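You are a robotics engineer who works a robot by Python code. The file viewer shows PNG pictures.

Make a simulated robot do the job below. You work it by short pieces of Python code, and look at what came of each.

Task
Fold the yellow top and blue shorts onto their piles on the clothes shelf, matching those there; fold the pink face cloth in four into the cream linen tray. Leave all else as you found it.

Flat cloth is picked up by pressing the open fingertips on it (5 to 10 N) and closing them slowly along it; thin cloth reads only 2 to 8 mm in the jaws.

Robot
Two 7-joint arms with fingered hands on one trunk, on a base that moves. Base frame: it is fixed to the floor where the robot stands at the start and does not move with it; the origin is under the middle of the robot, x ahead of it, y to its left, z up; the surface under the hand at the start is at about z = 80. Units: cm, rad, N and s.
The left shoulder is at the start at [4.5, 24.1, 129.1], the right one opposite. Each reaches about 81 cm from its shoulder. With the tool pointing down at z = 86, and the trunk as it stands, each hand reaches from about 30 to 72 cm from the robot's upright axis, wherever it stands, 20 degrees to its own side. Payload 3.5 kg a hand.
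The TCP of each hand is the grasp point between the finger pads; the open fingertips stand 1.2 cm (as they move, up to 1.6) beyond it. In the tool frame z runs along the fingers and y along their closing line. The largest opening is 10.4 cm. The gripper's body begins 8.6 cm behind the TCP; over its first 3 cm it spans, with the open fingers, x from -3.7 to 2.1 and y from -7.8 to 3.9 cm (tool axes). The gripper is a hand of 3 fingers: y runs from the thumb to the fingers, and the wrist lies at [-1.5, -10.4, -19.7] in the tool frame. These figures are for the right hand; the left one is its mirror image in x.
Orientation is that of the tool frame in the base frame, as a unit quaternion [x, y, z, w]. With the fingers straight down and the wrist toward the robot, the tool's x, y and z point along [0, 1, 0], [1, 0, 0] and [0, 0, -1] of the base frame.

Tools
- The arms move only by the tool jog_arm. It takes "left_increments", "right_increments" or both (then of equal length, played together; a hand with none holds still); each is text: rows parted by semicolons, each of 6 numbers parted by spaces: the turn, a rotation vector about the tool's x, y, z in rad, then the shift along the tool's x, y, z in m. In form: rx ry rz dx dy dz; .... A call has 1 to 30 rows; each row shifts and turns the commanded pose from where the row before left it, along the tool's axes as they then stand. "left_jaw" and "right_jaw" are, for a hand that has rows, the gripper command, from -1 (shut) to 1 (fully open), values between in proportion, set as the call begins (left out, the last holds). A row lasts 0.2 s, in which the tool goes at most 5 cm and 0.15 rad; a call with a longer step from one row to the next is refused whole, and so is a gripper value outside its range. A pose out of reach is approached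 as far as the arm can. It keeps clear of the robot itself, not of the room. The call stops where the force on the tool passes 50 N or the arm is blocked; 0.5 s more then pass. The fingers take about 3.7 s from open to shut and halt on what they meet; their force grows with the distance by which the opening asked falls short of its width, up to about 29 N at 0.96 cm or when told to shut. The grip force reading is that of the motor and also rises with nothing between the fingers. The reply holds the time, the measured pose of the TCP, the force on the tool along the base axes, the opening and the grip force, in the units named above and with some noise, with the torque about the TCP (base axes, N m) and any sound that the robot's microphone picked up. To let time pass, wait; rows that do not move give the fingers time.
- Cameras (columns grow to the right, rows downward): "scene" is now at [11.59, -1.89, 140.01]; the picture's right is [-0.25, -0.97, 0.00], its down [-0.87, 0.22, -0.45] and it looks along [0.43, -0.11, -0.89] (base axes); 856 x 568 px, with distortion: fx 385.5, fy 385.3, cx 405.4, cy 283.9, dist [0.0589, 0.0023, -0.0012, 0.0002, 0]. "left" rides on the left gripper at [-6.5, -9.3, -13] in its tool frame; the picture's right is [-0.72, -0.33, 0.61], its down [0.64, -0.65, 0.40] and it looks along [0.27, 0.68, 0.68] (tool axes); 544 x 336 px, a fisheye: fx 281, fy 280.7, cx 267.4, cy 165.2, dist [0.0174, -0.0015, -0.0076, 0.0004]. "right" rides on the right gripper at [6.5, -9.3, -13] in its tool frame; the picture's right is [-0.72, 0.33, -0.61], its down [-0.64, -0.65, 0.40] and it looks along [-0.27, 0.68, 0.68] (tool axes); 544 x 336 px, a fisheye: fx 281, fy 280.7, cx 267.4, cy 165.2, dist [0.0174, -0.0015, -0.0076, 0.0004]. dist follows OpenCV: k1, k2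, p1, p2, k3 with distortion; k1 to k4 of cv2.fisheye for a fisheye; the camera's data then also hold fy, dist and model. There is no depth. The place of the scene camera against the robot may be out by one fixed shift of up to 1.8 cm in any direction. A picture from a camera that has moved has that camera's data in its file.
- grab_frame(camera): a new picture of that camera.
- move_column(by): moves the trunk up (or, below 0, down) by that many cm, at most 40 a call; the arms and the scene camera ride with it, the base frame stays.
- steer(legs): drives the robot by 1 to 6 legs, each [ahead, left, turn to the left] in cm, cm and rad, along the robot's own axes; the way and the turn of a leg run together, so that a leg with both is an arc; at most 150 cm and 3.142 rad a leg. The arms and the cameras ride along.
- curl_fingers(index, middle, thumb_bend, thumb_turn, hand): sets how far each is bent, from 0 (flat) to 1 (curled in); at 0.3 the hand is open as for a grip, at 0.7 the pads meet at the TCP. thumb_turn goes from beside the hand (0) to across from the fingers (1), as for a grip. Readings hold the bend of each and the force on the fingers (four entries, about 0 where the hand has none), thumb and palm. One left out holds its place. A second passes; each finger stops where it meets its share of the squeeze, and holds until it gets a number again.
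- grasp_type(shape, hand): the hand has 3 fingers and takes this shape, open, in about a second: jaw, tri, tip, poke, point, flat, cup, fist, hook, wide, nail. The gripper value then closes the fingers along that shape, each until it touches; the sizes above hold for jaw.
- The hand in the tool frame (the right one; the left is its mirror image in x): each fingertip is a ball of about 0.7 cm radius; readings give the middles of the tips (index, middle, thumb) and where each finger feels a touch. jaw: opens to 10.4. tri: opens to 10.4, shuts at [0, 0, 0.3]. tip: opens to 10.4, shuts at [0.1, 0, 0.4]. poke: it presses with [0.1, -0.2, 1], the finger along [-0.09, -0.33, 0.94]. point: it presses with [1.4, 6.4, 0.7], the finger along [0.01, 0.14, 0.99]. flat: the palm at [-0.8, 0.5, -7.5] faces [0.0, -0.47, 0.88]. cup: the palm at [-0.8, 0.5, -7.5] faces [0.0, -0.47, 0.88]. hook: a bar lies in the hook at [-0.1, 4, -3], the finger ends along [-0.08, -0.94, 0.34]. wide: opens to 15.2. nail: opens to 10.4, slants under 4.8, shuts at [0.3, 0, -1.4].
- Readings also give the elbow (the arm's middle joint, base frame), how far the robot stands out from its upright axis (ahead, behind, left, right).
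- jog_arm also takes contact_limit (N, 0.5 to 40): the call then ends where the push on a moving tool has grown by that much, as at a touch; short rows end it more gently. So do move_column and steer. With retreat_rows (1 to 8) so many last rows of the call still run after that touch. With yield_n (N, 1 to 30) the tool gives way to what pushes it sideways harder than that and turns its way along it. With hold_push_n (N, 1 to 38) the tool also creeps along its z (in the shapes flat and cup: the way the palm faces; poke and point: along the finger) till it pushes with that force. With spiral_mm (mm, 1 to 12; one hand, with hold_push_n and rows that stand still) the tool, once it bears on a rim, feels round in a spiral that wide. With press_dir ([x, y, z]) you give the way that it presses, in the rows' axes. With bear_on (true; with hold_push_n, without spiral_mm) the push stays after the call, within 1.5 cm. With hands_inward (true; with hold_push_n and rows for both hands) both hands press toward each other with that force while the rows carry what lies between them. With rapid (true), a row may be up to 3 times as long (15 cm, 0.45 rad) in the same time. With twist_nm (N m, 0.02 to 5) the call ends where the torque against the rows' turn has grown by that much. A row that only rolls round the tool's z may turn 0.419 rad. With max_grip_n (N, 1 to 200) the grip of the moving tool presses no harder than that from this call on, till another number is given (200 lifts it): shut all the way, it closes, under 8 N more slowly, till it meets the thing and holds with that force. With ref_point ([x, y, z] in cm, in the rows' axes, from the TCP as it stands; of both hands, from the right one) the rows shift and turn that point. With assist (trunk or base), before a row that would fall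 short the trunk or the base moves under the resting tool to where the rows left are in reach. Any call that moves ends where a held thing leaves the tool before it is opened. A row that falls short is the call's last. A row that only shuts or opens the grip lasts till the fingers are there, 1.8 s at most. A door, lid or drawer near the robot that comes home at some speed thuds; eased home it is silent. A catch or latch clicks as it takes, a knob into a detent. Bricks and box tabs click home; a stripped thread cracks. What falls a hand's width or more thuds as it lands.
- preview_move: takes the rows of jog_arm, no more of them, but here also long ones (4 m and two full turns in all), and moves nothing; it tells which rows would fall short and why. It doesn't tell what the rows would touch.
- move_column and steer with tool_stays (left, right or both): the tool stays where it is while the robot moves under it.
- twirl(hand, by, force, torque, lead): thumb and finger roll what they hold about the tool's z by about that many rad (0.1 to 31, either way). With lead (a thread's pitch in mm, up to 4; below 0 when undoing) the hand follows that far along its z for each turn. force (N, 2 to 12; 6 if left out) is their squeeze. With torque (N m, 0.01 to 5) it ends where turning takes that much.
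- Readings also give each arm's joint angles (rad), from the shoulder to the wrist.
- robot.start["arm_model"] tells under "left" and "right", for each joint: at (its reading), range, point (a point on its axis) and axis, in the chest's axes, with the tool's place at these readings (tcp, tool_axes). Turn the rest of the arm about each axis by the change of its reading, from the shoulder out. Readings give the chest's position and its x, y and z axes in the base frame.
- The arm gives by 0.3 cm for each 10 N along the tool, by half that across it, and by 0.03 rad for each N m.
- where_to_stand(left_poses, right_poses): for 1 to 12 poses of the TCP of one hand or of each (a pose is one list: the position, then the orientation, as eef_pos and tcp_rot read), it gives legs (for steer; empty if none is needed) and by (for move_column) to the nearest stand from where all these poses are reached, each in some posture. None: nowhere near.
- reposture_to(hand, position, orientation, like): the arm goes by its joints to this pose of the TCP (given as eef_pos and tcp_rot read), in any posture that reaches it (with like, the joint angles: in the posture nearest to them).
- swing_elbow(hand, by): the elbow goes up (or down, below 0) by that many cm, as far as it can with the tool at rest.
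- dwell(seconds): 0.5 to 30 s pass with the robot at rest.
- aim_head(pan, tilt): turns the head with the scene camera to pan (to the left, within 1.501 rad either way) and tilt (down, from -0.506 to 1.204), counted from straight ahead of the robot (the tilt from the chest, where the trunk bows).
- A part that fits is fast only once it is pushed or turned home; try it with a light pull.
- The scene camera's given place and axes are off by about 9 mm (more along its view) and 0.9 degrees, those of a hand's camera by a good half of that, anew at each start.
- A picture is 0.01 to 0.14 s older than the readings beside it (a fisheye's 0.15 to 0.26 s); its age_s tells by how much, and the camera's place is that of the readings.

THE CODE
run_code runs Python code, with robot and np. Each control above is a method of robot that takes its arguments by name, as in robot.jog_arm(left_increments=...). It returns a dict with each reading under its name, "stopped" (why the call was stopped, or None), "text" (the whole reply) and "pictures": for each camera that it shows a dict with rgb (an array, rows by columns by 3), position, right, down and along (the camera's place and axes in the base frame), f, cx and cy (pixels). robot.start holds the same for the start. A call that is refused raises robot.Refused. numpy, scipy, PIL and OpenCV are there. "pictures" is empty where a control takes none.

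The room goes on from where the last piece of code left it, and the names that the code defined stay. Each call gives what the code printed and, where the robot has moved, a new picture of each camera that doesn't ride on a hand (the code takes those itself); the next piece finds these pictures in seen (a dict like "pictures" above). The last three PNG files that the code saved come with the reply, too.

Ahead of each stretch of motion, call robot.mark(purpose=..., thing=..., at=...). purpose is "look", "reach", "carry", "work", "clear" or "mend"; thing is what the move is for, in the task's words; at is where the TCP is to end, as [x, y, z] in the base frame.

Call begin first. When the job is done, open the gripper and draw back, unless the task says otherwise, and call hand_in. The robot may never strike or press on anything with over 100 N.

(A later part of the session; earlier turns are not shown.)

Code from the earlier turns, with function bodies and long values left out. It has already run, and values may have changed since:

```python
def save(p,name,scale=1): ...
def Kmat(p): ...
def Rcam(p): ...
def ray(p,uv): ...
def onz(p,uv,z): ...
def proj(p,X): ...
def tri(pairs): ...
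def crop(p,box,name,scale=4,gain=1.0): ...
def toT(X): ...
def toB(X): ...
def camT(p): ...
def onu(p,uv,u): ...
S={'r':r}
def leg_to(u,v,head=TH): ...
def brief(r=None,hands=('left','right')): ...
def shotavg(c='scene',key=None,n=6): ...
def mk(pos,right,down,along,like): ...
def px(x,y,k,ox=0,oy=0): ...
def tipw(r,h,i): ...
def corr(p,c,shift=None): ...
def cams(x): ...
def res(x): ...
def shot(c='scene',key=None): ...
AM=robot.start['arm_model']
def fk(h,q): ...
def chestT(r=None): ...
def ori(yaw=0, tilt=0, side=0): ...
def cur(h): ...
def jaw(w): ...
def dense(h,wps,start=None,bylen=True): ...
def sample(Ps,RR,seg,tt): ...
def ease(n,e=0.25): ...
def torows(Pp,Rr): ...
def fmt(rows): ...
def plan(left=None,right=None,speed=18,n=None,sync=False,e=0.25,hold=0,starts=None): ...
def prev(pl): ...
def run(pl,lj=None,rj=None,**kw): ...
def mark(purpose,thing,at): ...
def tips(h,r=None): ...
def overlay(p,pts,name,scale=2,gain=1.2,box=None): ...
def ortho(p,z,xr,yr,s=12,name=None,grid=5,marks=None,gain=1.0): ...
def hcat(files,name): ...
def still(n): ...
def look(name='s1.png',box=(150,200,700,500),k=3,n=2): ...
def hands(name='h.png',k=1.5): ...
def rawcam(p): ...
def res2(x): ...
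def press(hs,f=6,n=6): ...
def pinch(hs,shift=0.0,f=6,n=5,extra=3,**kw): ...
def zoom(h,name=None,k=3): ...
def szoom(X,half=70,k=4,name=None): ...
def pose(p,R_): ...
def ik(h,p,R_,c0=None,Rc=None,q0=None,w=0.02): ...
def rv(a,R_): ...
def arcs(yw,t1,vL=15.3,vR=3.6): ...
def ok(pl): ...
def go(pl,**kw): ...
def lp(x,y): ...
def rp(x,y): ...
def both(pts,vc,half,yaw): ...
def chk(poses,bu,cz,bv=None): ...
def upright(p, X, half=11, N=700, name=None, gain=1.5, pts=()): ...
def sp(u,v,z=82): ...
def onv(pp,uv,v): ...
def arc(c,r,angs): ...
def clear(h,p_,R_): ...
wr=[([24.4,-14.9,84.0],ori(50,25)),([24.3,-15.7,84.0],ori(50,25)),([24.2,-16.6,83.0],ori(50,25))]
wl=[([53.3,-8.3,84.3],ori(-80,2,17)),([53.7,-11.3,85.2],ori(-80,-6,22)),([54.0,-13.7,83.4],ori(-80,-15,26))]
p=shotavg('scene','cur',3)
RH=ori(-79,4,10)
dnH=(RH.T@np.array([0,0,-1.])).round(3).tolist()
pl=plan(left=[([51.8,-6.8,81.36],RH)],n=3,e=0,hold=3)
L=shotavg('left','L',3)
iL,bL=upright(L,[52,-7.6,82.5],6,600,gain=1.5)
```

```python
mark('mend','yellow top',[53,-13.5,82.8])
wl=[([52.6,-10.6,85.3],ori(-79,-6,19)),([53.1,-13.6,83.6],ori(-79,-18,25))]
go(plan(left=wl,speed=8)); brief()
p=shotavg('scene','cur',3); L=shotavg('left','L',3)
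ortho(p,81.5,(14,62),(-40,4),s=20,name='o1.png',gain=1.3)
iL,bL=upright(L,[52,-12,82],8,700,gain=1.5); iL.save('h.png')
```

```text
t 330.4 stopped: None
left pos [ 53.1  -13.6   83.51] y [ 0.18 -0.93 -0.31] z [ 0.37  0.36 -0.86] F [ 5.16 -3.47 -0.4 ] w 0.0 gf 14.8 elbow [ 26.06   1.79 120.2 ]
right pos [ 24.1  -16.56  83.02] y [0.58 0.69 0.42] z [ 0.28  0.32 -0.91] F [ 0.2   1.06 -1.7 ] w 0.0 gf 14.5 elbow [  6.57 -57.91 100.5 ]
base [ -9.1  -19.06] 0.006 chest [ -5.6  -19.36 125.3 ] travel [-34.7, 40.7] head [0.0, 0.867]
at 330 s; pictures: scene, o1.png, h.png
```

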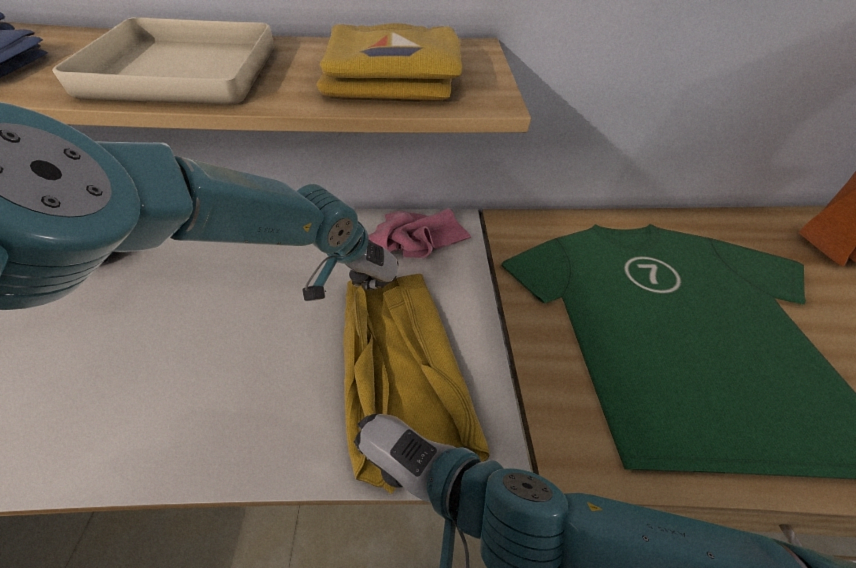

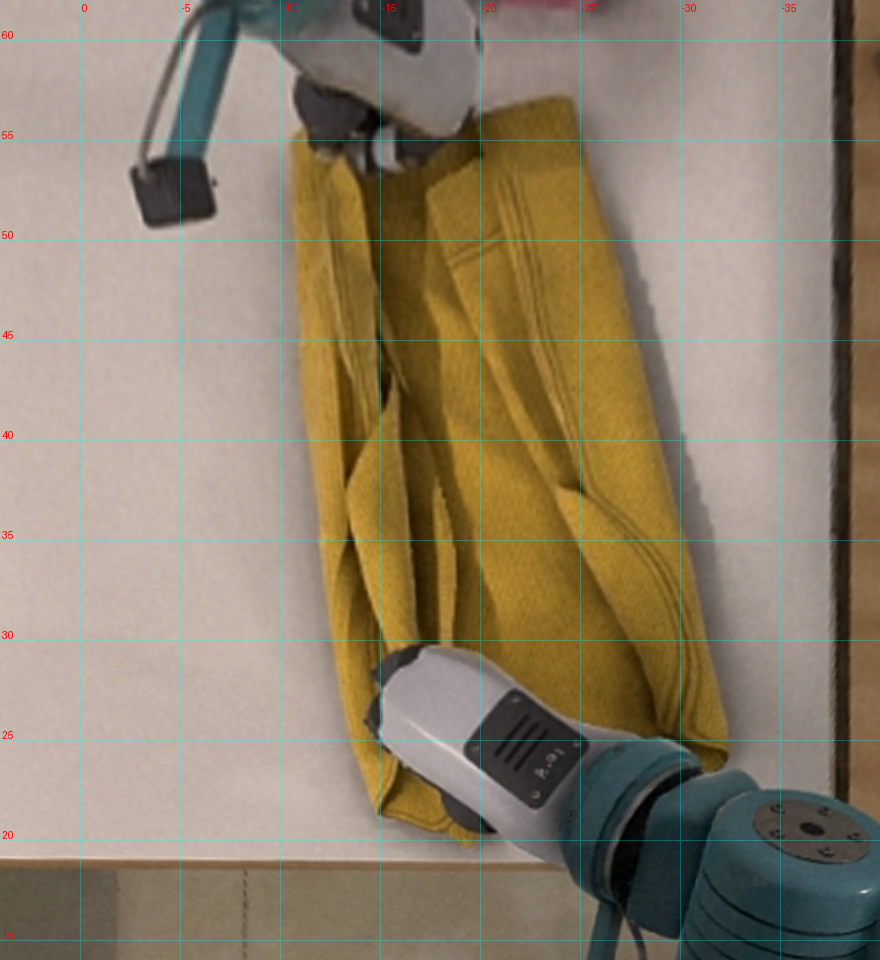

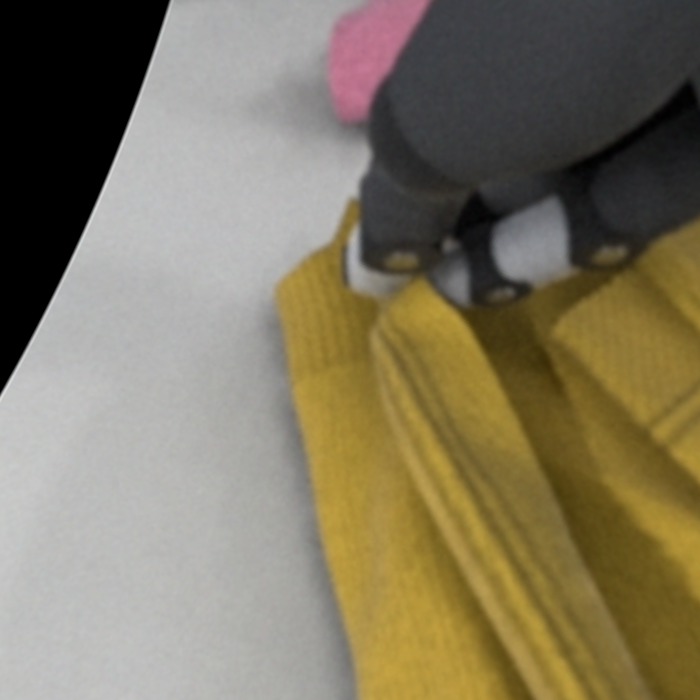

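```python
Rb=ori(-79,-18,25)
go(plan(left=[([53.0,-13.0,82.7],Rb)],n=3,e=0))
pl=plan(left=[([53.2,-13.8,82.5],Rb),([53.6,-17.4,82.5],ori(-79,-10,25)),([53,-18.8,86],ori(-79,-5,25))],speed=7)
go(pl,lj=jaw(2.0)); brief()
p=shotavg('scene','cur',3); L=shotavg('left','L',3)
ortho(p,81.5,(14,62),(-40,4),s=20,name='o1.png',gain=1.3)
iL,bL=upright(L,[48,-14,82],10,700,gain=1.5); iL.save('h.png')
```

```text
t 333.7 stopped: None
left pos [ 52.96 -18.72  85.97] y [ 0.19 -0.98 -0.09] z [ 0.39  0.16 -0.9 ] F [ 4.99 -3.32 -0.8 ] w 2.11 gf 0.1 elbow [ 26.12   4.21 119.4 ]
right pos [ 24.09 -16.57  83.01] y [0.58 0.69 0.42] z [ 0.28  0.32 -0.91] F [ 0.2  0.3 -2. ] w 0.0 gf 15.2 elbow [  6.57 -57.91 100.5 ]
base [ -9.1  -19.06] 0.006 chest [ -5.6  -19.36 125.29] travel [-34.7, 40.7] head [0.0, 0.867]
at 334 s; pictures: scene, o1.png, h.png
```

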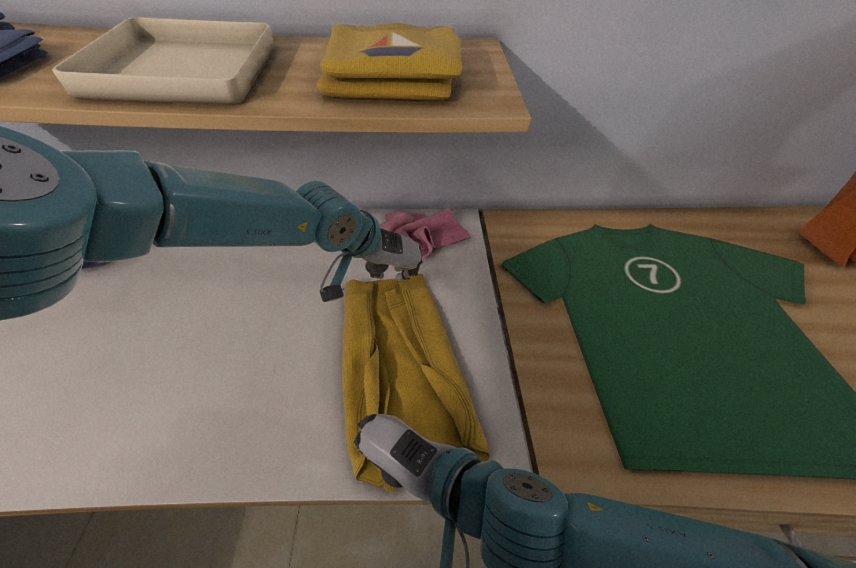

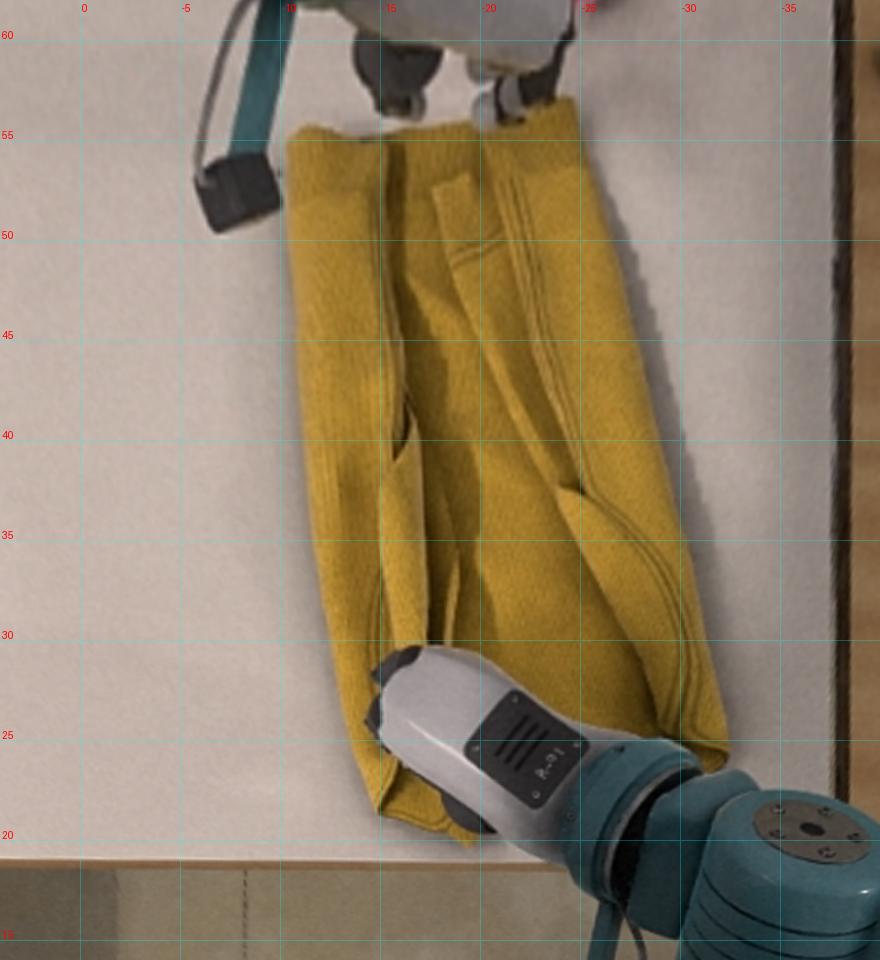

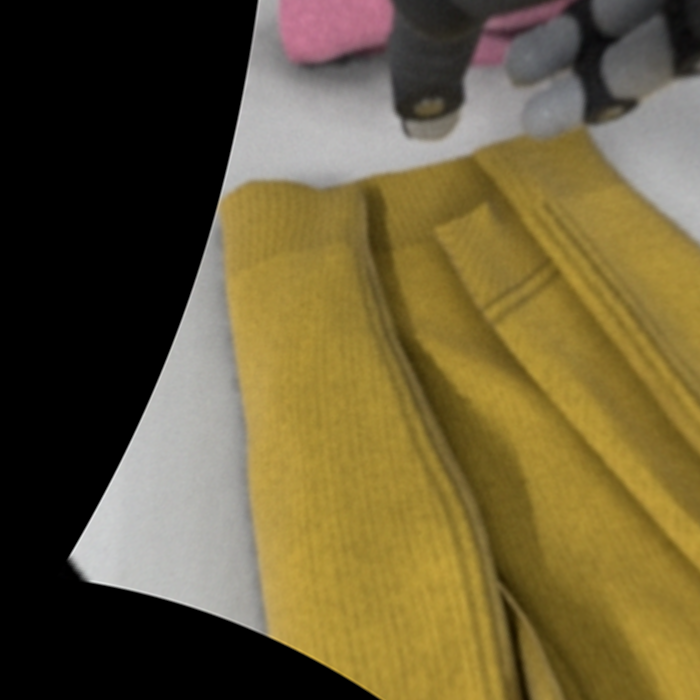

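```python
mark('mend','yellow top',[22,-35,86])
go(plan(right=[([23.8,-17.0,82.9],ori(50,25))],n=3,e=0),rj=jaw(2.6))
wr=[([22.8,-19.3,84.3],ori(52,27)),([22.2,-26,87.5],ori(56,30)),([22,-35.5,86],ori(58,32))]
wl=[([46,-13,90],ori(-72,10,15)),([30,-9.5,90],ori(-58,28)),([20.5,-11.3,86],ori(-52,32))]
pl=plan(left=wl,right=wr,speed=18)
go(pl,lj=jaw(3.8),rj=jaw(3.8)); brief()
p=shotavg('scene','cur',4); L=shotavg('left','L',3); R=shotavg('right','R',3)
ortho(p,81.5,(14,62),(-40,-2),s=22,name='o1.png',gain=1.3)
iL,bL=upright(L,[24,-16,82],8,700,gain=1.5); iR,bR=upright(R,[25,-30,82],8,700,gain=1.6); hcat([iL,iR],'h.png')
```

```text
t 337.8 stopped: None
left pos [ 20.61 -11.25  85.97] y [ 0.52 -0.67  0.53] z [ 0.33 -0.42 -0.85] F [ 1.71 -1.23 -0.2 ] w 3.78 gf 0.1 elbow [ -9.48  24.22 102.7 ]
right pos [ 21.97 -35.5   86.05] y [0.45 0.72 0.53] z [ 0.28  0.45 -0.85] F [ 0.84 -0.19 -1.8 ] w 3.9 gf 0.0 elbow [ -3.98 -70.19 110.9 ]
base [ -9.1  -19.06] 0.006 chest [ -5.61 -19.36 125.32] travel [-34.7, 40.7] head [0.0, 0.867]
at 338 s; pictures: scene, o1.png, h.png
```

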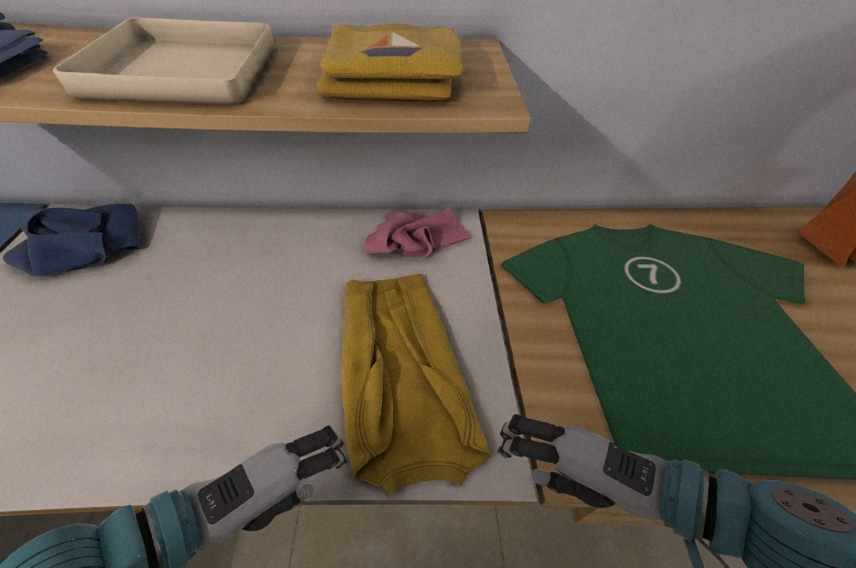

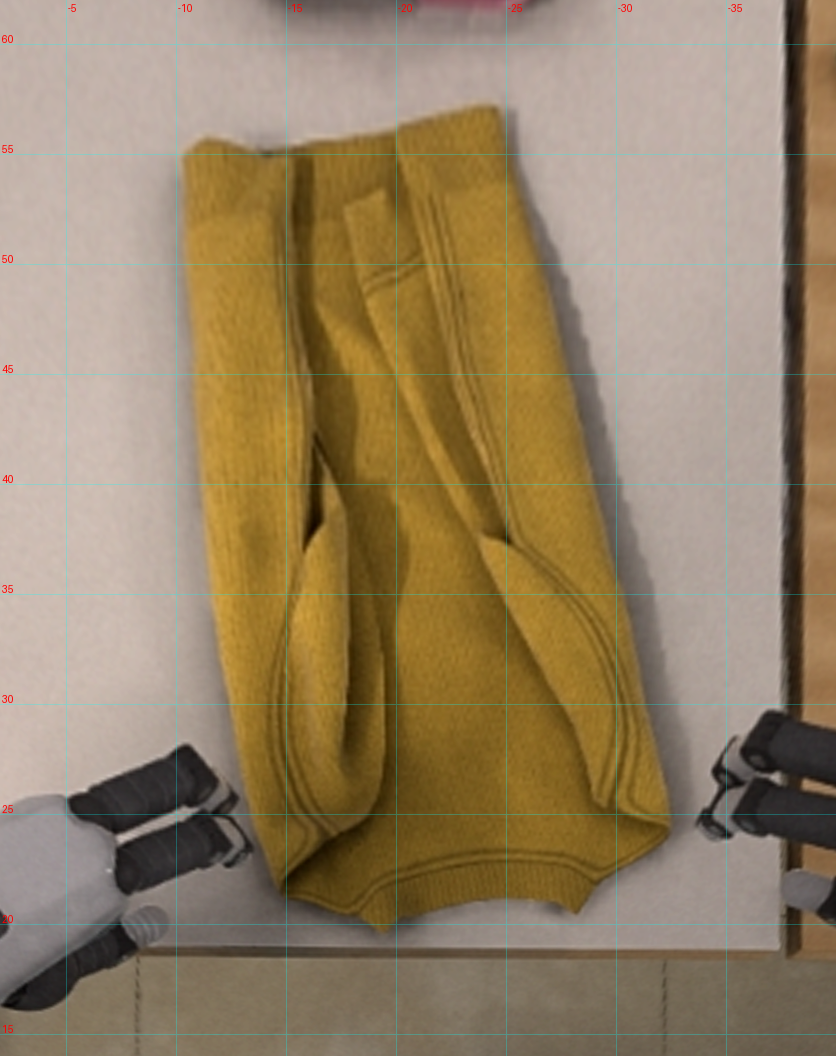

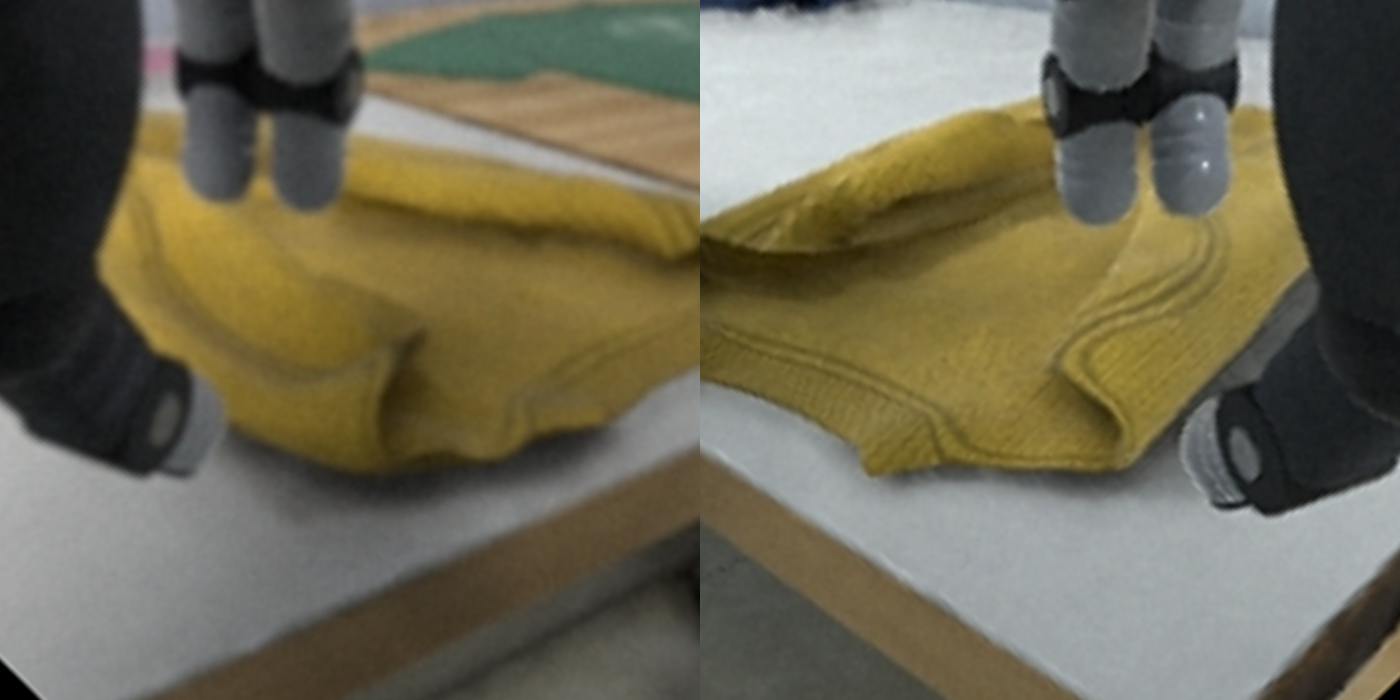

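```python
O=np.array([20.1,-23.6]); ang=9.5; e1=np.array([np.cos(np.radians(ang)),np.sin(np.radians(ang))]); e2=np.array([-e1[1],e1[0]])
def st(s,t,z): q=O+s*e1+t*e2; return [q[0],q[1],z]
print(tri([(L,bL(378,462)),(p,sp(21.6,-14.7,81.5))]), tri([(R,bR(425,460)),(p,sp(24.3,-32.3,81.5))]))
print('flap corners',tri([(L,bL(420,335)),(p,sp(24.0,-17.3,81.5))]), tri([(R,bR(360,365)),(p,sp(25.3,-29.3,81.5))]))
for y,t in ((27,28),(27,15),(35,28),(35,18),(42,28)):
    wl=[(st(2,7.8,83.5),ori(ang-y,t)),(st(4.1,7,81.8),ori(ang-y,t)),(st(18,7,96),ori(ang-y,10)),(st(32.3,7,84),ori(ang-y,-12))]
    wr=[(st(1.8,-8.6,83.5),ori(ang+y,t)),(st(3.9,-7.8,81.8),ori(ang+y,t)),(st(18,-7.8,96),ori(ang+y,10)),(st(32.5,-7.8,84),ori(ang+y,-12))]
    print(y,t,ok(plan(left=wl,right=wr,speed=18,sync=True)))
```

```text
(array([ 21.61, -14.79,  80.74]), [0.25, 0.25]) (array([ 24.66, -32.53,  80.27]), [0.04, 0.04])
flap corners (array([ 23.62, -17.48,  82.2 ]), [0.2, 0.2]) (array([ 25.61, -29.5 ,  81.14]), [0.22, 0.22])
left hand would fall short: row 7, 9, 10, 11, 12, 13, 14, 15, 16, 17, 18, 19, 20, 21 (row 7: the arm would meet the robot's body; short by 1.1 cm and 0.122 rad; another posture of the arm reaches the last pose; with assist the robot looks for a place from which the rows are in reach)
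left fingertips at the last pose, as now bent (base frame): [[43.8, -32.3, 83.1], [44.9, -31.0, 83.1], [40.3, -28.5, 84.3]]
right fingertips at the last pose, as now bent (base frame): [[41.4, -43.4, 83.1], [41.8, -45.1, 83.1], [36.5, -45.2, 84.3]]
27 28 False
left hand would fall short: row 6, 7, 8, 9, 10, 11, 12, 13, 14, 15, 16, 17, 18, 19, 20, 21, 22 (row 6: the arm would meet the robot's body; short by 0.3 cm and 0.052 rad; another posture of the arm reaches the last pose; with assist the robot looks for a place from which the rows are in reach)
left fingertips at the last pose, as now bent (base frame): [[43.8, -32.3, 83.1], [44.9, -31.0, 83.1], [40.3, -28.5, 84.3]]
right fingertips at the last pose, as now bent (base frame): [[41.4, -43.4, 83.1], [41.8, -45.1, 83.1], [36.5, -45.3, 84.3]]
27 15 False
left hand would fall short: row 6, 8, 9, 10, 11, 12, 13, 14, 15, 16, 17, 18, 19, 20 (row 6: the arm would meet the robot's body; short by 0.4 cm and 0.035 rad; another posture of the arm reaches the last pose; with assist the robot looks for a place from which the rows are in reach)
left fingertips at the last pose, as now bent (base frame): [[43.5, -32.5, 83.1], [44.8, -31.3, 83.1], [40.5, -28.2, 84.3]]
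right fingertips at the last pose, as now bent (base frame): [[41.2, -43.1, 83.1], [41.9, -44.7, 83.1], [36.7, -45.6, 84.3]]
35 28 False
left hand would fall short: row 6, 7, 8, 9, 10, 11, 12, 13, 14, 15, 16, 17, 18, 19, 20 (row 6: the arm would meet the robot's body; short by 1.0 cm and 0.105 rad; another posture of the arm reaches the last pose; with assist the robot looks for a place from which the rows are in reach)
left fingertips at the last pose, as now bent (base frame): [[43.5, -32.5, 83.1], [44.8, -31.4, 83.1], [40.6, -28.2, 84.3]]
right fingertips at the last pose, as now bent (base frame): [[41.2, -43.1, 83.1], [41.9, -44.7, 83.1], [36.7, -45.6, 84.3]]
35 18 False
left hand would fall short: row 8, 9, 10, 11, 12, 13, 14, 15, 16, 17, 18, 19 (row 8: the arm would meet the robot's body; short by 3.8 cm and 0.052 rad; another posture of the arm reaches the last pose; with assist the robot looks for a place from which the rows are in reach)
right hand would fall short: row 19 (row 19: the arm is stretched; short by 0.7 cm and 0.017 rad; the last pose is in reach with the trunk moved by -10.0 cm; with assist the robot looks for a place from which the rows are in reach)
left fingertips at the last pose, as now bent (base frame): [[43.2, -32.6, 83.1], [44.6, -31.6, 83.1], [40.8, -28.0, 84.3]]
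right fingertips at the last pose, as now bent (base frame): [[41.1, -42.9, 83.1], [41.9, -44.4, 83.1], [36.8, -45.9, 84.3]]
42 28 False
at 338 s; pictures: scene
```

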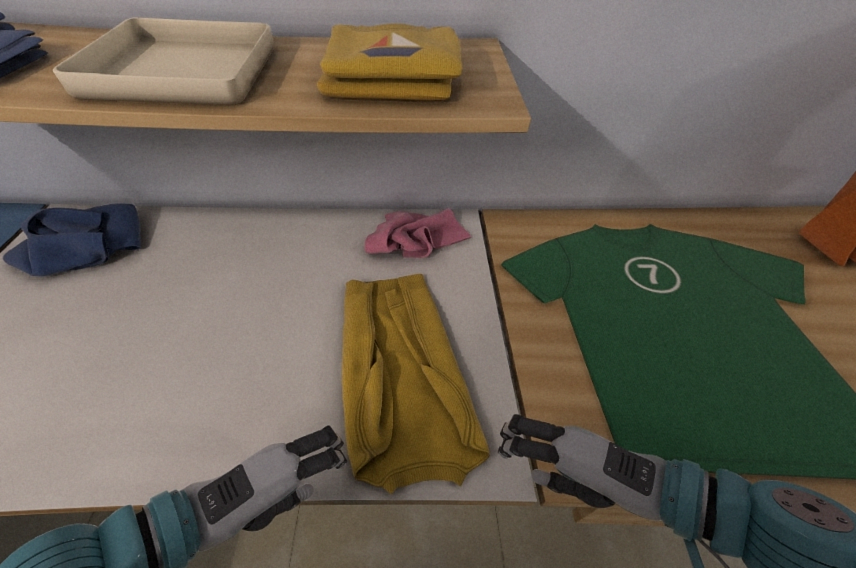

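```python
import io,contextlib
def okq(pl):
    with contextlib.redirect_stdout(io.StringIO()): r_=prev(pl)
    t=r_['text']
    return True if 'every row is in reach' in t else t[:110]
for y,t in ((-36,30),(-42,30),(-48,30),(-42,38),(-36,38)):
    wl=[(st(2.3,8.6,83.0),ori(y,t)),(st(4.2,7,81.8),ori(y,t)),(st(7,7,87.5),ori(y,t)),(st(12,7,93.5),ori(y+2,t-5)),(st(19,7,96),ori(y+8,15)),(st(27,7,92),ori(-20,0)),(st(32.3,7,84.5),ori(-18,-12))]
    wr=[(st(2.0,-9.2,83.0),ori(40,28)),(st(3.9,-7.8,81.8),ori(40,28)),(st(7,-7.8,87.5),ori(40,28)),(st(12,-7.8,93.5),ori(40,23)),(st(19,-7.8,96),ori(38,15)),(st(27,-7.8,92),ori(36,0)),(st(32.5,-7.8,84.5),ori(35,-12))]
    print(y,t,okq(plan(left=wl,right=wr,speed=18,sync=True)))
```

```text
-36 30 left hand would fall short: row 9, 10, 11, 12, 13, 14, 15, 16, 17, 18, 19 (row 9: the arm would meet the robot
-42 30 left hand would fall short: row 12, 13, 14, 15 (row 12: joint 5, 7 at its end (1 is at the shoulder); short by
-48 30 left hand would fall short: row 14, 15, 16 (row 14: joint 5, 7 at its end (1 is at the shoulder); short by 1.9
-42 38 left hand would fall short: row 13, 14, 15, 16 (row 13: joint 5, 7 at its end (1 is at the shoulder); short by
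-36 38 left hand would fall short: row 11, 12, 13, 14, 15, 16, 17, 18, 19, 20 (row 11: the arm would meet the robot's
at 338 s; pictures: scene
```

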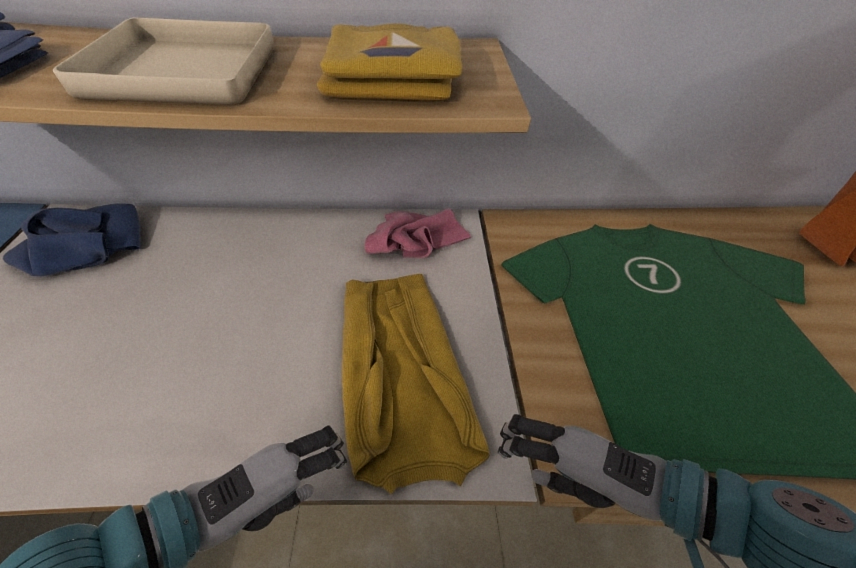

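```python
for tend in (-10,-3,5):
    y,t=-42,30
    wl=[(st(2.3,8.6,83.0),ori(y,t)),(st(4.2,7,81.8),ori(y,t)),(st(7,7,87.5),ori(y,t)),(st(12,7,93.5),ori(y,t)),(st(19,7,95.5),ori(-38,28)),(st(27,7,92),ori(-27,17)),(st(32.3,7,84.5),ori(-20,tend))]
    wr=[(st(2.0,-9.2,83.0),ori(42,28)),(st(3.9,-7.8,81.8),ori(42,28)),(st(7,-7.8,87.5),ori(42,28)),(st(12,-7.8,93.5),ori(42,28)),(st(19,-7.8,95.5),ori(40,26)),(st(27,-7.8,92),ori(37,15)),(st(32.5,-7.8,84.5),ori(35,tend))]
    print(tend,okq(plan(left=wl,right=wr,speed=18,sync=True)))
print(np.round([st(4.2,7,81.8),st(3.9,-7.8,81.8),st(32.3,7,84.5),st(32.5,-7.8,84.5)],1))
```

```text
-10 left hand would fall short: row 14, 16, 18 (row 14: joint 5, 7 at its end (1 is at the shoulder); short by 0.8
-3 left hand would fall short: row 14, 15, 17 (row 14: joint 5, 7 at its end (1 is at the shoulder); short by 0.9
5 left hand would fall short: row 14, 16 (row 14: joint 5, 7 at its end (1 is at the shoulder); short by 1.0 cm 
[[ 23.1 -16.   81.8]
 [ 25.2 -30.6  81.8]
 [ 50.8 -11.4  84.5]
 [ 53.4 -25.9  84.5]]
at 338 s; pictures: scene
```

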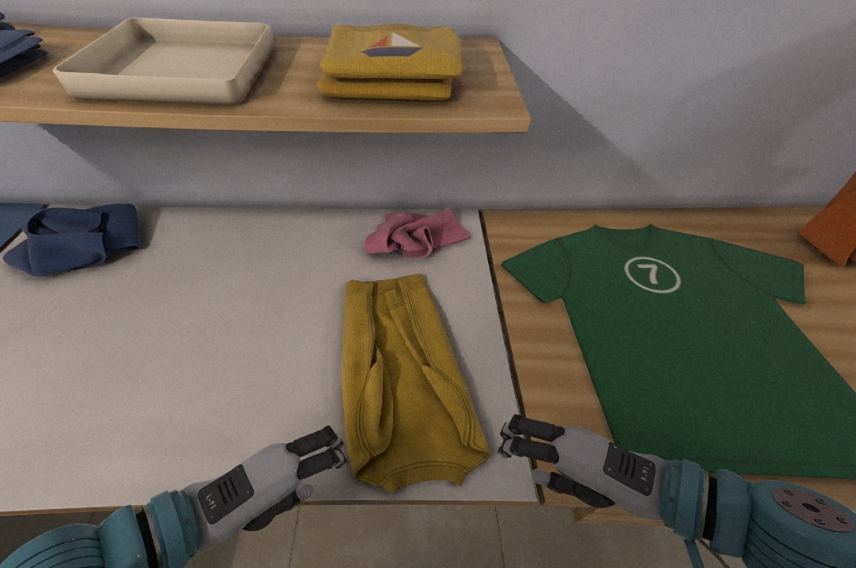

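```python
for h in ('left','right'):
    print(h,S['r'][h+'_joint angles']); print(np.array(AM[h]['range']).T)
for w in wl:
    q,e,pts=ik('left',*w); print(np.round(q,2),round(e,2),pts[3].round(0))
```

```text
left [-0.267, 0.756, -0.572, 2.218, -2.477, 0.279, 2.81]
[[-1.15 -0.4  -2.57  0.03 -2.86 -2.01 -3.  ]
 [ 2.97  2.57  2.57  2.51  2.86  2.01  3.  ]]
right [-0.093, 1.148, -0.71, 2.105, -0.456, 0.147, 1.07]
[[-1.15 -0.4  -2.57  0.03 -2.86 -2.01 -3.  ]
 [ 2.97  2.57  2.57  2.51  2.86  2.01  3.  ]]
[-0.4   0.38 -0.49  2.14 -2.76  0.38  2.79] 0.0 [-15.  15.  99.]
[-0.32  0.34 -0.52  2.05 -2.75  0.38  2.79] 0.0 [-13.  13.  98.]
[-0.23  0.35 -0.49  2.21 -2.79  0.6   2.92] 0.0 [-10.  14.  97.]
[-0.03  0.33 -0.43  2.27 -2.71  0.85  2.98] 0.0 [-4. 13. 96.]
[ 0.18  0.23 -0.37  2.14 -2.68  0.99  2.98] 0.0 [ 2. 11. 96.]
[ 0.39  0.04 -0.28  1.78 -2.84  1.12  2.98] 0.95 [ 8.  5. 97.]
[ 0.63 -0.   -0.28  1.24 -2.84  1.02  2.98] 2.75 [ 14.   4. 101.]
at 338 s; pictures: none, as the robot has not moved
```

```python
q0=np.array(S['r']['left_joint angles']); c0,Rc=chestT()
tgt=(st(1.5,10.0,86.5),ori(-42,30))
q1,e,_=ik('left',*tgt,q0=[-0.27,0.76,-0.57,2.2,0.66,-0.28,-0.33]); print(q1.round(2),e,np.round(tgt[0],1))
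for f in np.linspace(0,1,9):
    a_,b_,pts,_=fk('left',q0+(q1-q0)*f); pw=Rc@a_+c0; Rw=Rc@b_
    print(round(f,2),pw.round(1),'thumb',(pw+Rw@[0,-2.7,1]).round(1),'cam',(pw+Rw@[-6.5,-9.3,-13]).round(1))
```

```text
[-0.47  0.42 -0.45  2.3   0.36 -0.46 -0.3 ] 2.092541913633474e-05 [ 19.9 -13.5  86.5]
0.0 [ 20.6 -11.3  86. ] thumb [19.5 -9.9 83.7] cam [ 6.4 -3.6 92.1]
0.12 [ 20.9 -13.3  89. ] thumb [ 20.  -12.1  86.5] cam [ 6.3 -4.8 92.9]
0.25 [ 22.1 -13.8  91.7] thumb [ 21.4 -13.   89. ] cam [ 6.8 -6.  93.5]
0.38 [ 23.7 -13.2  93.2] thumb [ 23.1 -12.5  90.5] cam [ 7.6 -7.  94. ]
0.5 [ 25.  -11.9  93.2] thumb [ 24.3 -11.3  90.5] cam [ 8.4 -7.6 94.1]
0.62 [ 25.5 -10.8  91.8] thumb [ 24.6 -10.1  89.1] cam [ 8.6 -8.  93.8]
0.75 [ 24.7 -10.5  89.6] thumb [23.6 -9.7 87.1] cam [ 8.  -8.2 93.3]
0.88 [ 22.7 -11.4  87.5] thumb [ 21.4 -10.4  85.2] cam [ 6.6 -8.4 93. ]
1.0 [ 19.9 -13.5  86.5] thumb [ 18.6 -12.3  84.3] cam [ 4.8 -8.6 93.1]
at 338 s; pictures: none, as the robot has not moved
```

```python
mark('mend','yellow top',tgt[0])
ps=pose(*tgt)
S['r']=robot.reposture_to(hand='left',position=ps[:3],orientation=ps[3:],like=[float(x) for x in q1]); brief(); print(S['r']['left_joint angles'])
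y,t=-42,30
wl=[(st(2.3,8.6,83.0),ori(y,t)),(st(4.2,7,81.8),ori(y,t)),(st(7,7,87.5),ori(y,t)),(st(12,7,93.5),ori(y,t-2)),(st(19,7,95.5),ori(-35,20)),(st(27,7,92),ori(-25,5)),(st(32.3,7,84.5),ori(-19,-12))]
wr=[(st(2.0,-9.2,83.0),ori(42,28)),(st(3.9,-7.8,81.8),ori(42,28)),(st(7,-7.8,87.5),ori(42,28)),(st(12,-7.8,93.5),ori(42,26)),(st(19,-7.8,95.5),ori(40,20)),(st(27,-7.8,92),ori(37,5)),(st(32.5,-7.8,84.5),ori(35,-12))]
print(okq(plan(left=wl,right=wr,speed=18,sync=True)))
```

```text
t 341.6 stopped: None
left pos [ 19.91 -13.55  86.54] y [ 0.64 -0.58  0.5 ] z [ 0.37 -0.34 -0.86] F [ 1.84  0.02 -0.5 ] w 3.78 gf 0.0 elbow [-16.13  16.08 100.  ]
right pos [ 21.97 -35.51  85.98] y [0.45 0.72 0.53] z [ 0.28  0.45 -0.85] F [ 0.17  0.62 -1.6 ] w 3.9 gf 0.1 elbow [ -3.98 -70.19 110.9 ]
base [ -9.1  -19.06] 0.006 chest [ -5.61 -19.37 125.28] travel [-34.7, 40.7] head [0.0, 0.867]
[-0.463, 0.429, -0.454, 2.299, 0.339, -0.457, -0.274]
True
at 342 s; pictures: scene
```

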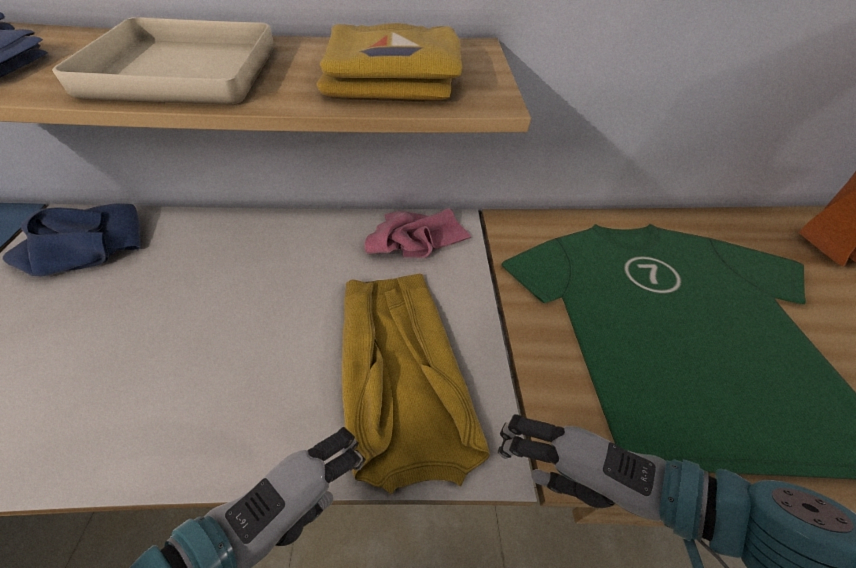

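```python
RLc=ori(-43,6); RRc=ori(52,6)
wl=[([22.0,-15.2,84.6],RLc),([22.7,-15.8,83.6],RLc),([22.7,-15.8,81.7],RLc)]
wr=[([24.4,-32.6,84.6],RRc),([25.5,-31.35,83.6],RRc),([25.5,-31.35,81.7],RRc)]
wl2=[(st(4.3,6.7,81.5),RLc),(st(7,6.7,87.5),ori(-43,20)),(st(12,6.7,93.5),ori(-42,26)),(st(19,6.7,95.5),ori(-35,20)),(st(27,6.7,92),ori(-25,5)),(st(31.8,6.7,84.5),ori(-19,-12))]
wr2=[(st(4.5,-8,81.5),RRc),(st(7,-8,87.5),ori(50,15)),(st(12,-8,93.5),ori(46,22)),(st(19,-8,95.5),ori(42,20)),(st(27,-8,92),ori(37,5)),(st(31.8,-8,84.5),ori(35,-12))]
print(okq(plan(left=wl,right=wr,speed=10,sync=True)), okq(plan(left=wl+wl2,right=wr+wr2,speed=18,sync=True)))
```

```text
True True
at 342 s; pictures: scene
```

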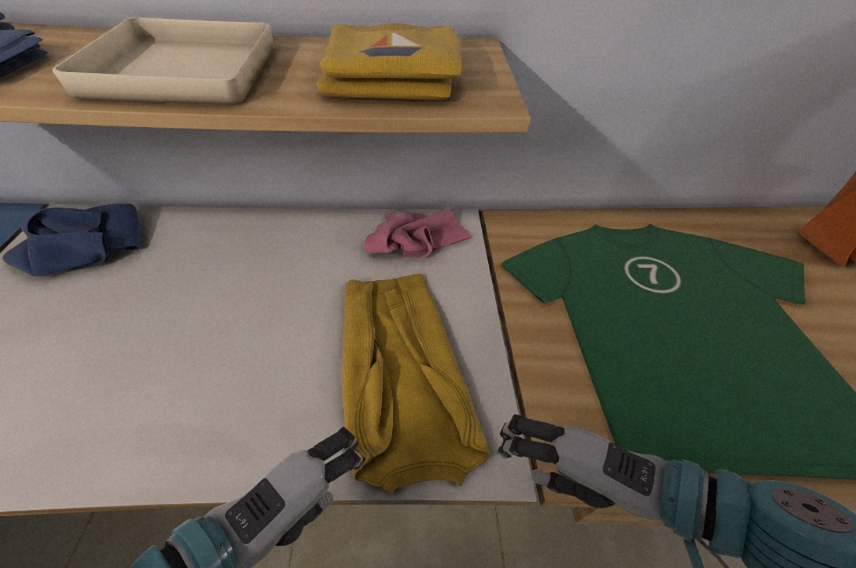

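```python
mark('work','yellow top',[25.5,-31.35,81.4])
go(plan(left=wl,right=wr,speed=12,sync=True),lj=jaw(2.9),rj=jaw(2.9))
press(['left','right'],6,7); brief(); print(tips('left'),tips('right'))
L=shotavg('left','L',3); R=shotavg('right','R',3)
iL,bL=upright(L,[22.7,-15.8,81],5,600,gain=1.5); iR,bR=upright(R,[25.5,-31.35,81],5,600,gain=1.6); hcat([iL,iR],'h.png')
```

```text
t 345.9 stopped: None
left pos [ 22.76 -15.81  81.49] y [ 0.72 -0.68  0.1 ] z [ 0.08 -0.07 -0.99] F [1.09 0.24 5.9 ] w 2.73 gf 0.0 elbow [-7.77  9.64 95.5 ]
right pos [ 25.52 -31.28  81.48] y [0.61 0.79 0.11] z [ 0.07  0.08 -0.99] F [-0.15 -0.93  5.5 ] w 2.85 gf 0.0 elbow [ 11.78 -66.13 112.2 ]
base [ -9.1  -19.06] 0.006 chest [ -5.67 -19.36 125.28] travel [-34.7, 40.7] head [0.0, 0.867]
[[ 23.86 -17.72  81.34]
 [ 25.04 -16.5   81.32]
 [ 21.2  -14.38  81.  ]] [[ 26.37 -29.26  81.31]
 [ 27.69 -30.22  81.3 ]
 [ 24.2  -33.13  80.9 ]]
at 346 s; pictures: scene, h.png
```

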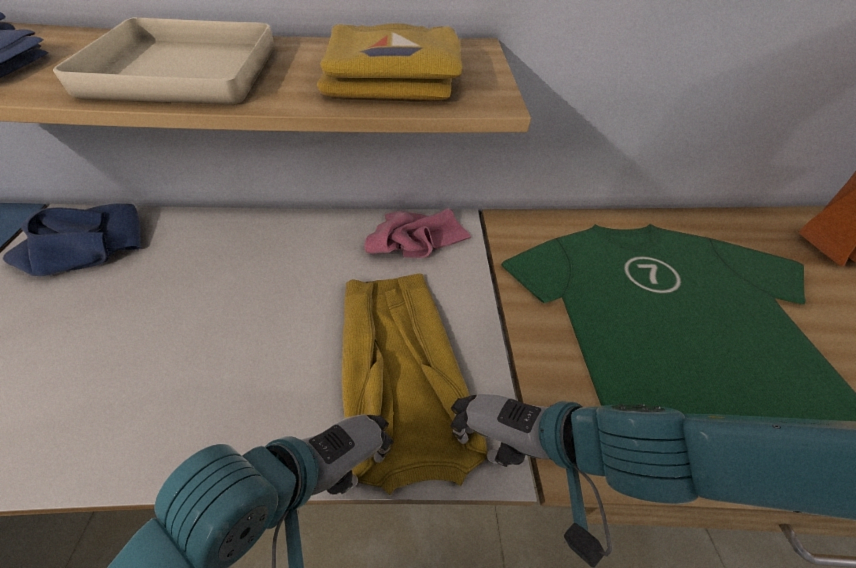

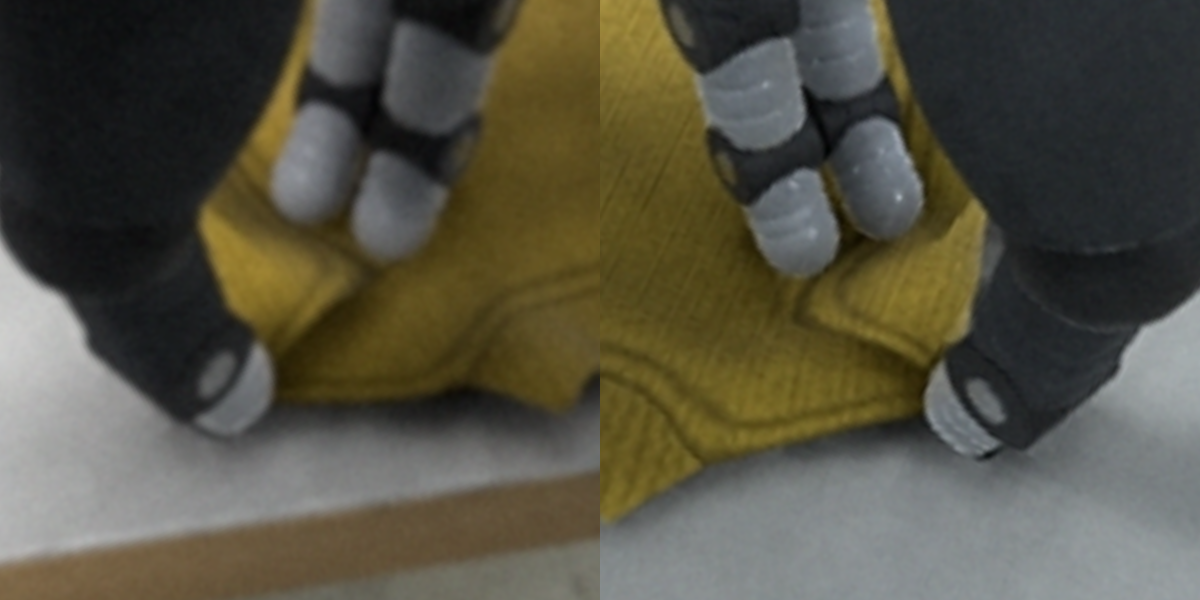

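```python
rows=[[0.03,0,0,0,0.001,0]]*2+[[0,0,0,0,0.001,0]]*3+[[0]*6]*3
S['r']=robot.jog_arm(left_increments=fmt(rows),right_increments=fmt(rows),left_jaw=-1,right_jaw=-1,hold_push_n=7,max_grip_n=15); brief()
mark('work','yellow top',st(31.8,-8,84.5))
go(plan(left=[(st(5,7.1,84.5),ori(-43,12)),(st(7,7.1,88),ori(-43,20))],right=[(st(5.2,-8.3,84.5),ori(51,10)),(st(7,-8.3,88),ori(50,17))],speed=10,sync=True)); brief()
L=shotavg('left','L',2); R=shotavg('right','R',2)
iL,bL=upright(L,st(7,4,85),9,700,gain=1.5); iR,bR=upright(R,st(7,-5,85),9,700,gain=1.6); hcat([iL,iR],'h.png')
```

```text
t 348.1 stopped: None
left pos [ 23.08 -16.31  81.41] y [ 0.73 -0.68  0.05] z [ 0.04 -0.03 -1.  ] F [ 0.7 -0.9  6.5] w 0.0 gf 15.1 elbow [-6.59  8.4  95.2 ]
right pos [ 25.83 -30.65  81.53] y [0.61 0.79 0.06] z [ 0.04  0.05 -1.  ] F [0.7  1.17 5.3 ] w 0.0 gf 14.8 elbow [ 13.32 -65.15 112.5 ]
base [ -9.11 -19.06] 0.006 chest [ -5.69 -19.35 125.28] travel [-34.7, 40.7] head [0.0, 0.867]
t 350.2 stopped: None
left pos [ 25.97 -15.3   87.64] y [ 0.69 -0.65  0.34] z [ 0.24 -0.23 -0.94] F [ 1.57 -0.64 -1.1 ] w 0.0 gf 15.7 elbow [-7.01 12.99 96.2 ]
right pos [ 28.44 -30.82  87.57] y [0.62 0.73 0.27] z [ 0.18  0.21 -0.96] F [ 0.27  0.66 -1.8 ] w 0.0 gf 14.5 elbow [ 10.05 -67.95 113.7 ]
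base [ -9.1  -19.06] 0.006 chest [ -5.59 -19.36 125.31] travel [-34.7, 40.7] head [0.0, 0.867]
at 352 s; pictures: scene, h.png
```

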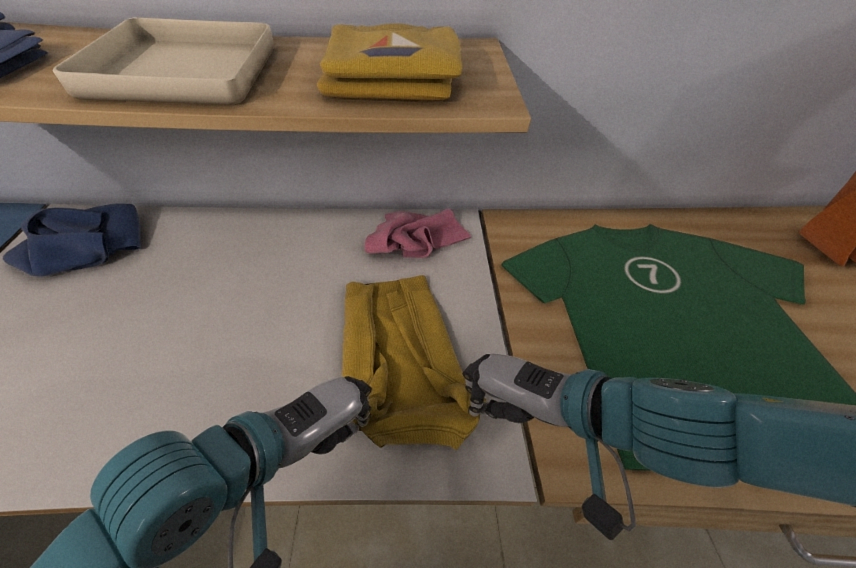

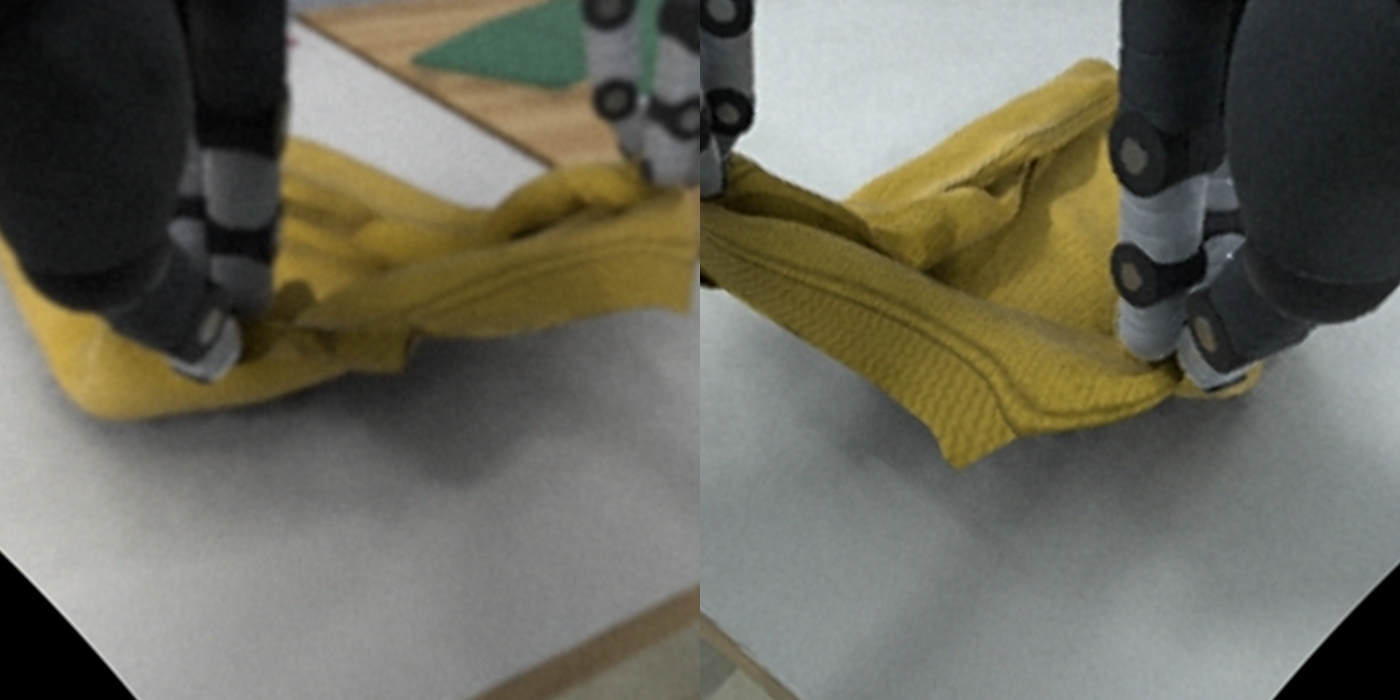

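```python
wl2=[(st(12,7.1,93.3),ori(-42,24)),(st(19,7.1,95),ori(-35,18)),(st(26,7.1,92.3),ori(-25,2)),(st(30,7.1,87.5),ori(-19,-14))]
wr2=[(st(12,-8.3,93.3),ori(46,22)),(st(19,-8.3,95),ori(42,18)),(st(26,-8.3,92.3),ori(37,2)),(st(30,-8.3,87.5),ori(35,-14))]
go(plan(left=wl2,right=wr2,speed=16,sync=True)); brief()
p=shotavg('scene','cur',3); L=shotavg('left','L',2); R=shotavg('right','R',2)
ortho(p,83,(28,66),(-38,0),s=24,name='o1.png',gain=1.3)
iL,bL=upright(L,st(28,0,84),12,700,gain=1.5); iR,bR=upright(R,st(28,0,84),12,700,gain=1.6); hcat([iL,iR],'h.png')
```

```text
t 359.7 stopped: None
left pos [ 48.4  -11.56  87.47] y [ 0.92 -0.31 -0.25] z [-0.23  0.08 -0.97] F [ 0.34 -0.29 -1.  ] w 0.0 gf 14.6 elbow [ 20.05   5.98 106.3 ]
right pos [ 51.09 -26.79  87.53] y [ 0.79  0.56 -0.24] z [-0.19 -0.14 -0.97] F [-0.16 -0.39 -1.  ] w 0.0 gf 14.8 elbow [ 25.68 -46.36 118.1 ]
base [ -9.1  -19.06] 0.006 chest [ -5.63 -19.38 125.35] travel [-34.7, 40.7] head [0.0, 0.867]
at 360 s; pictures: scene, o1.png, h.png
```

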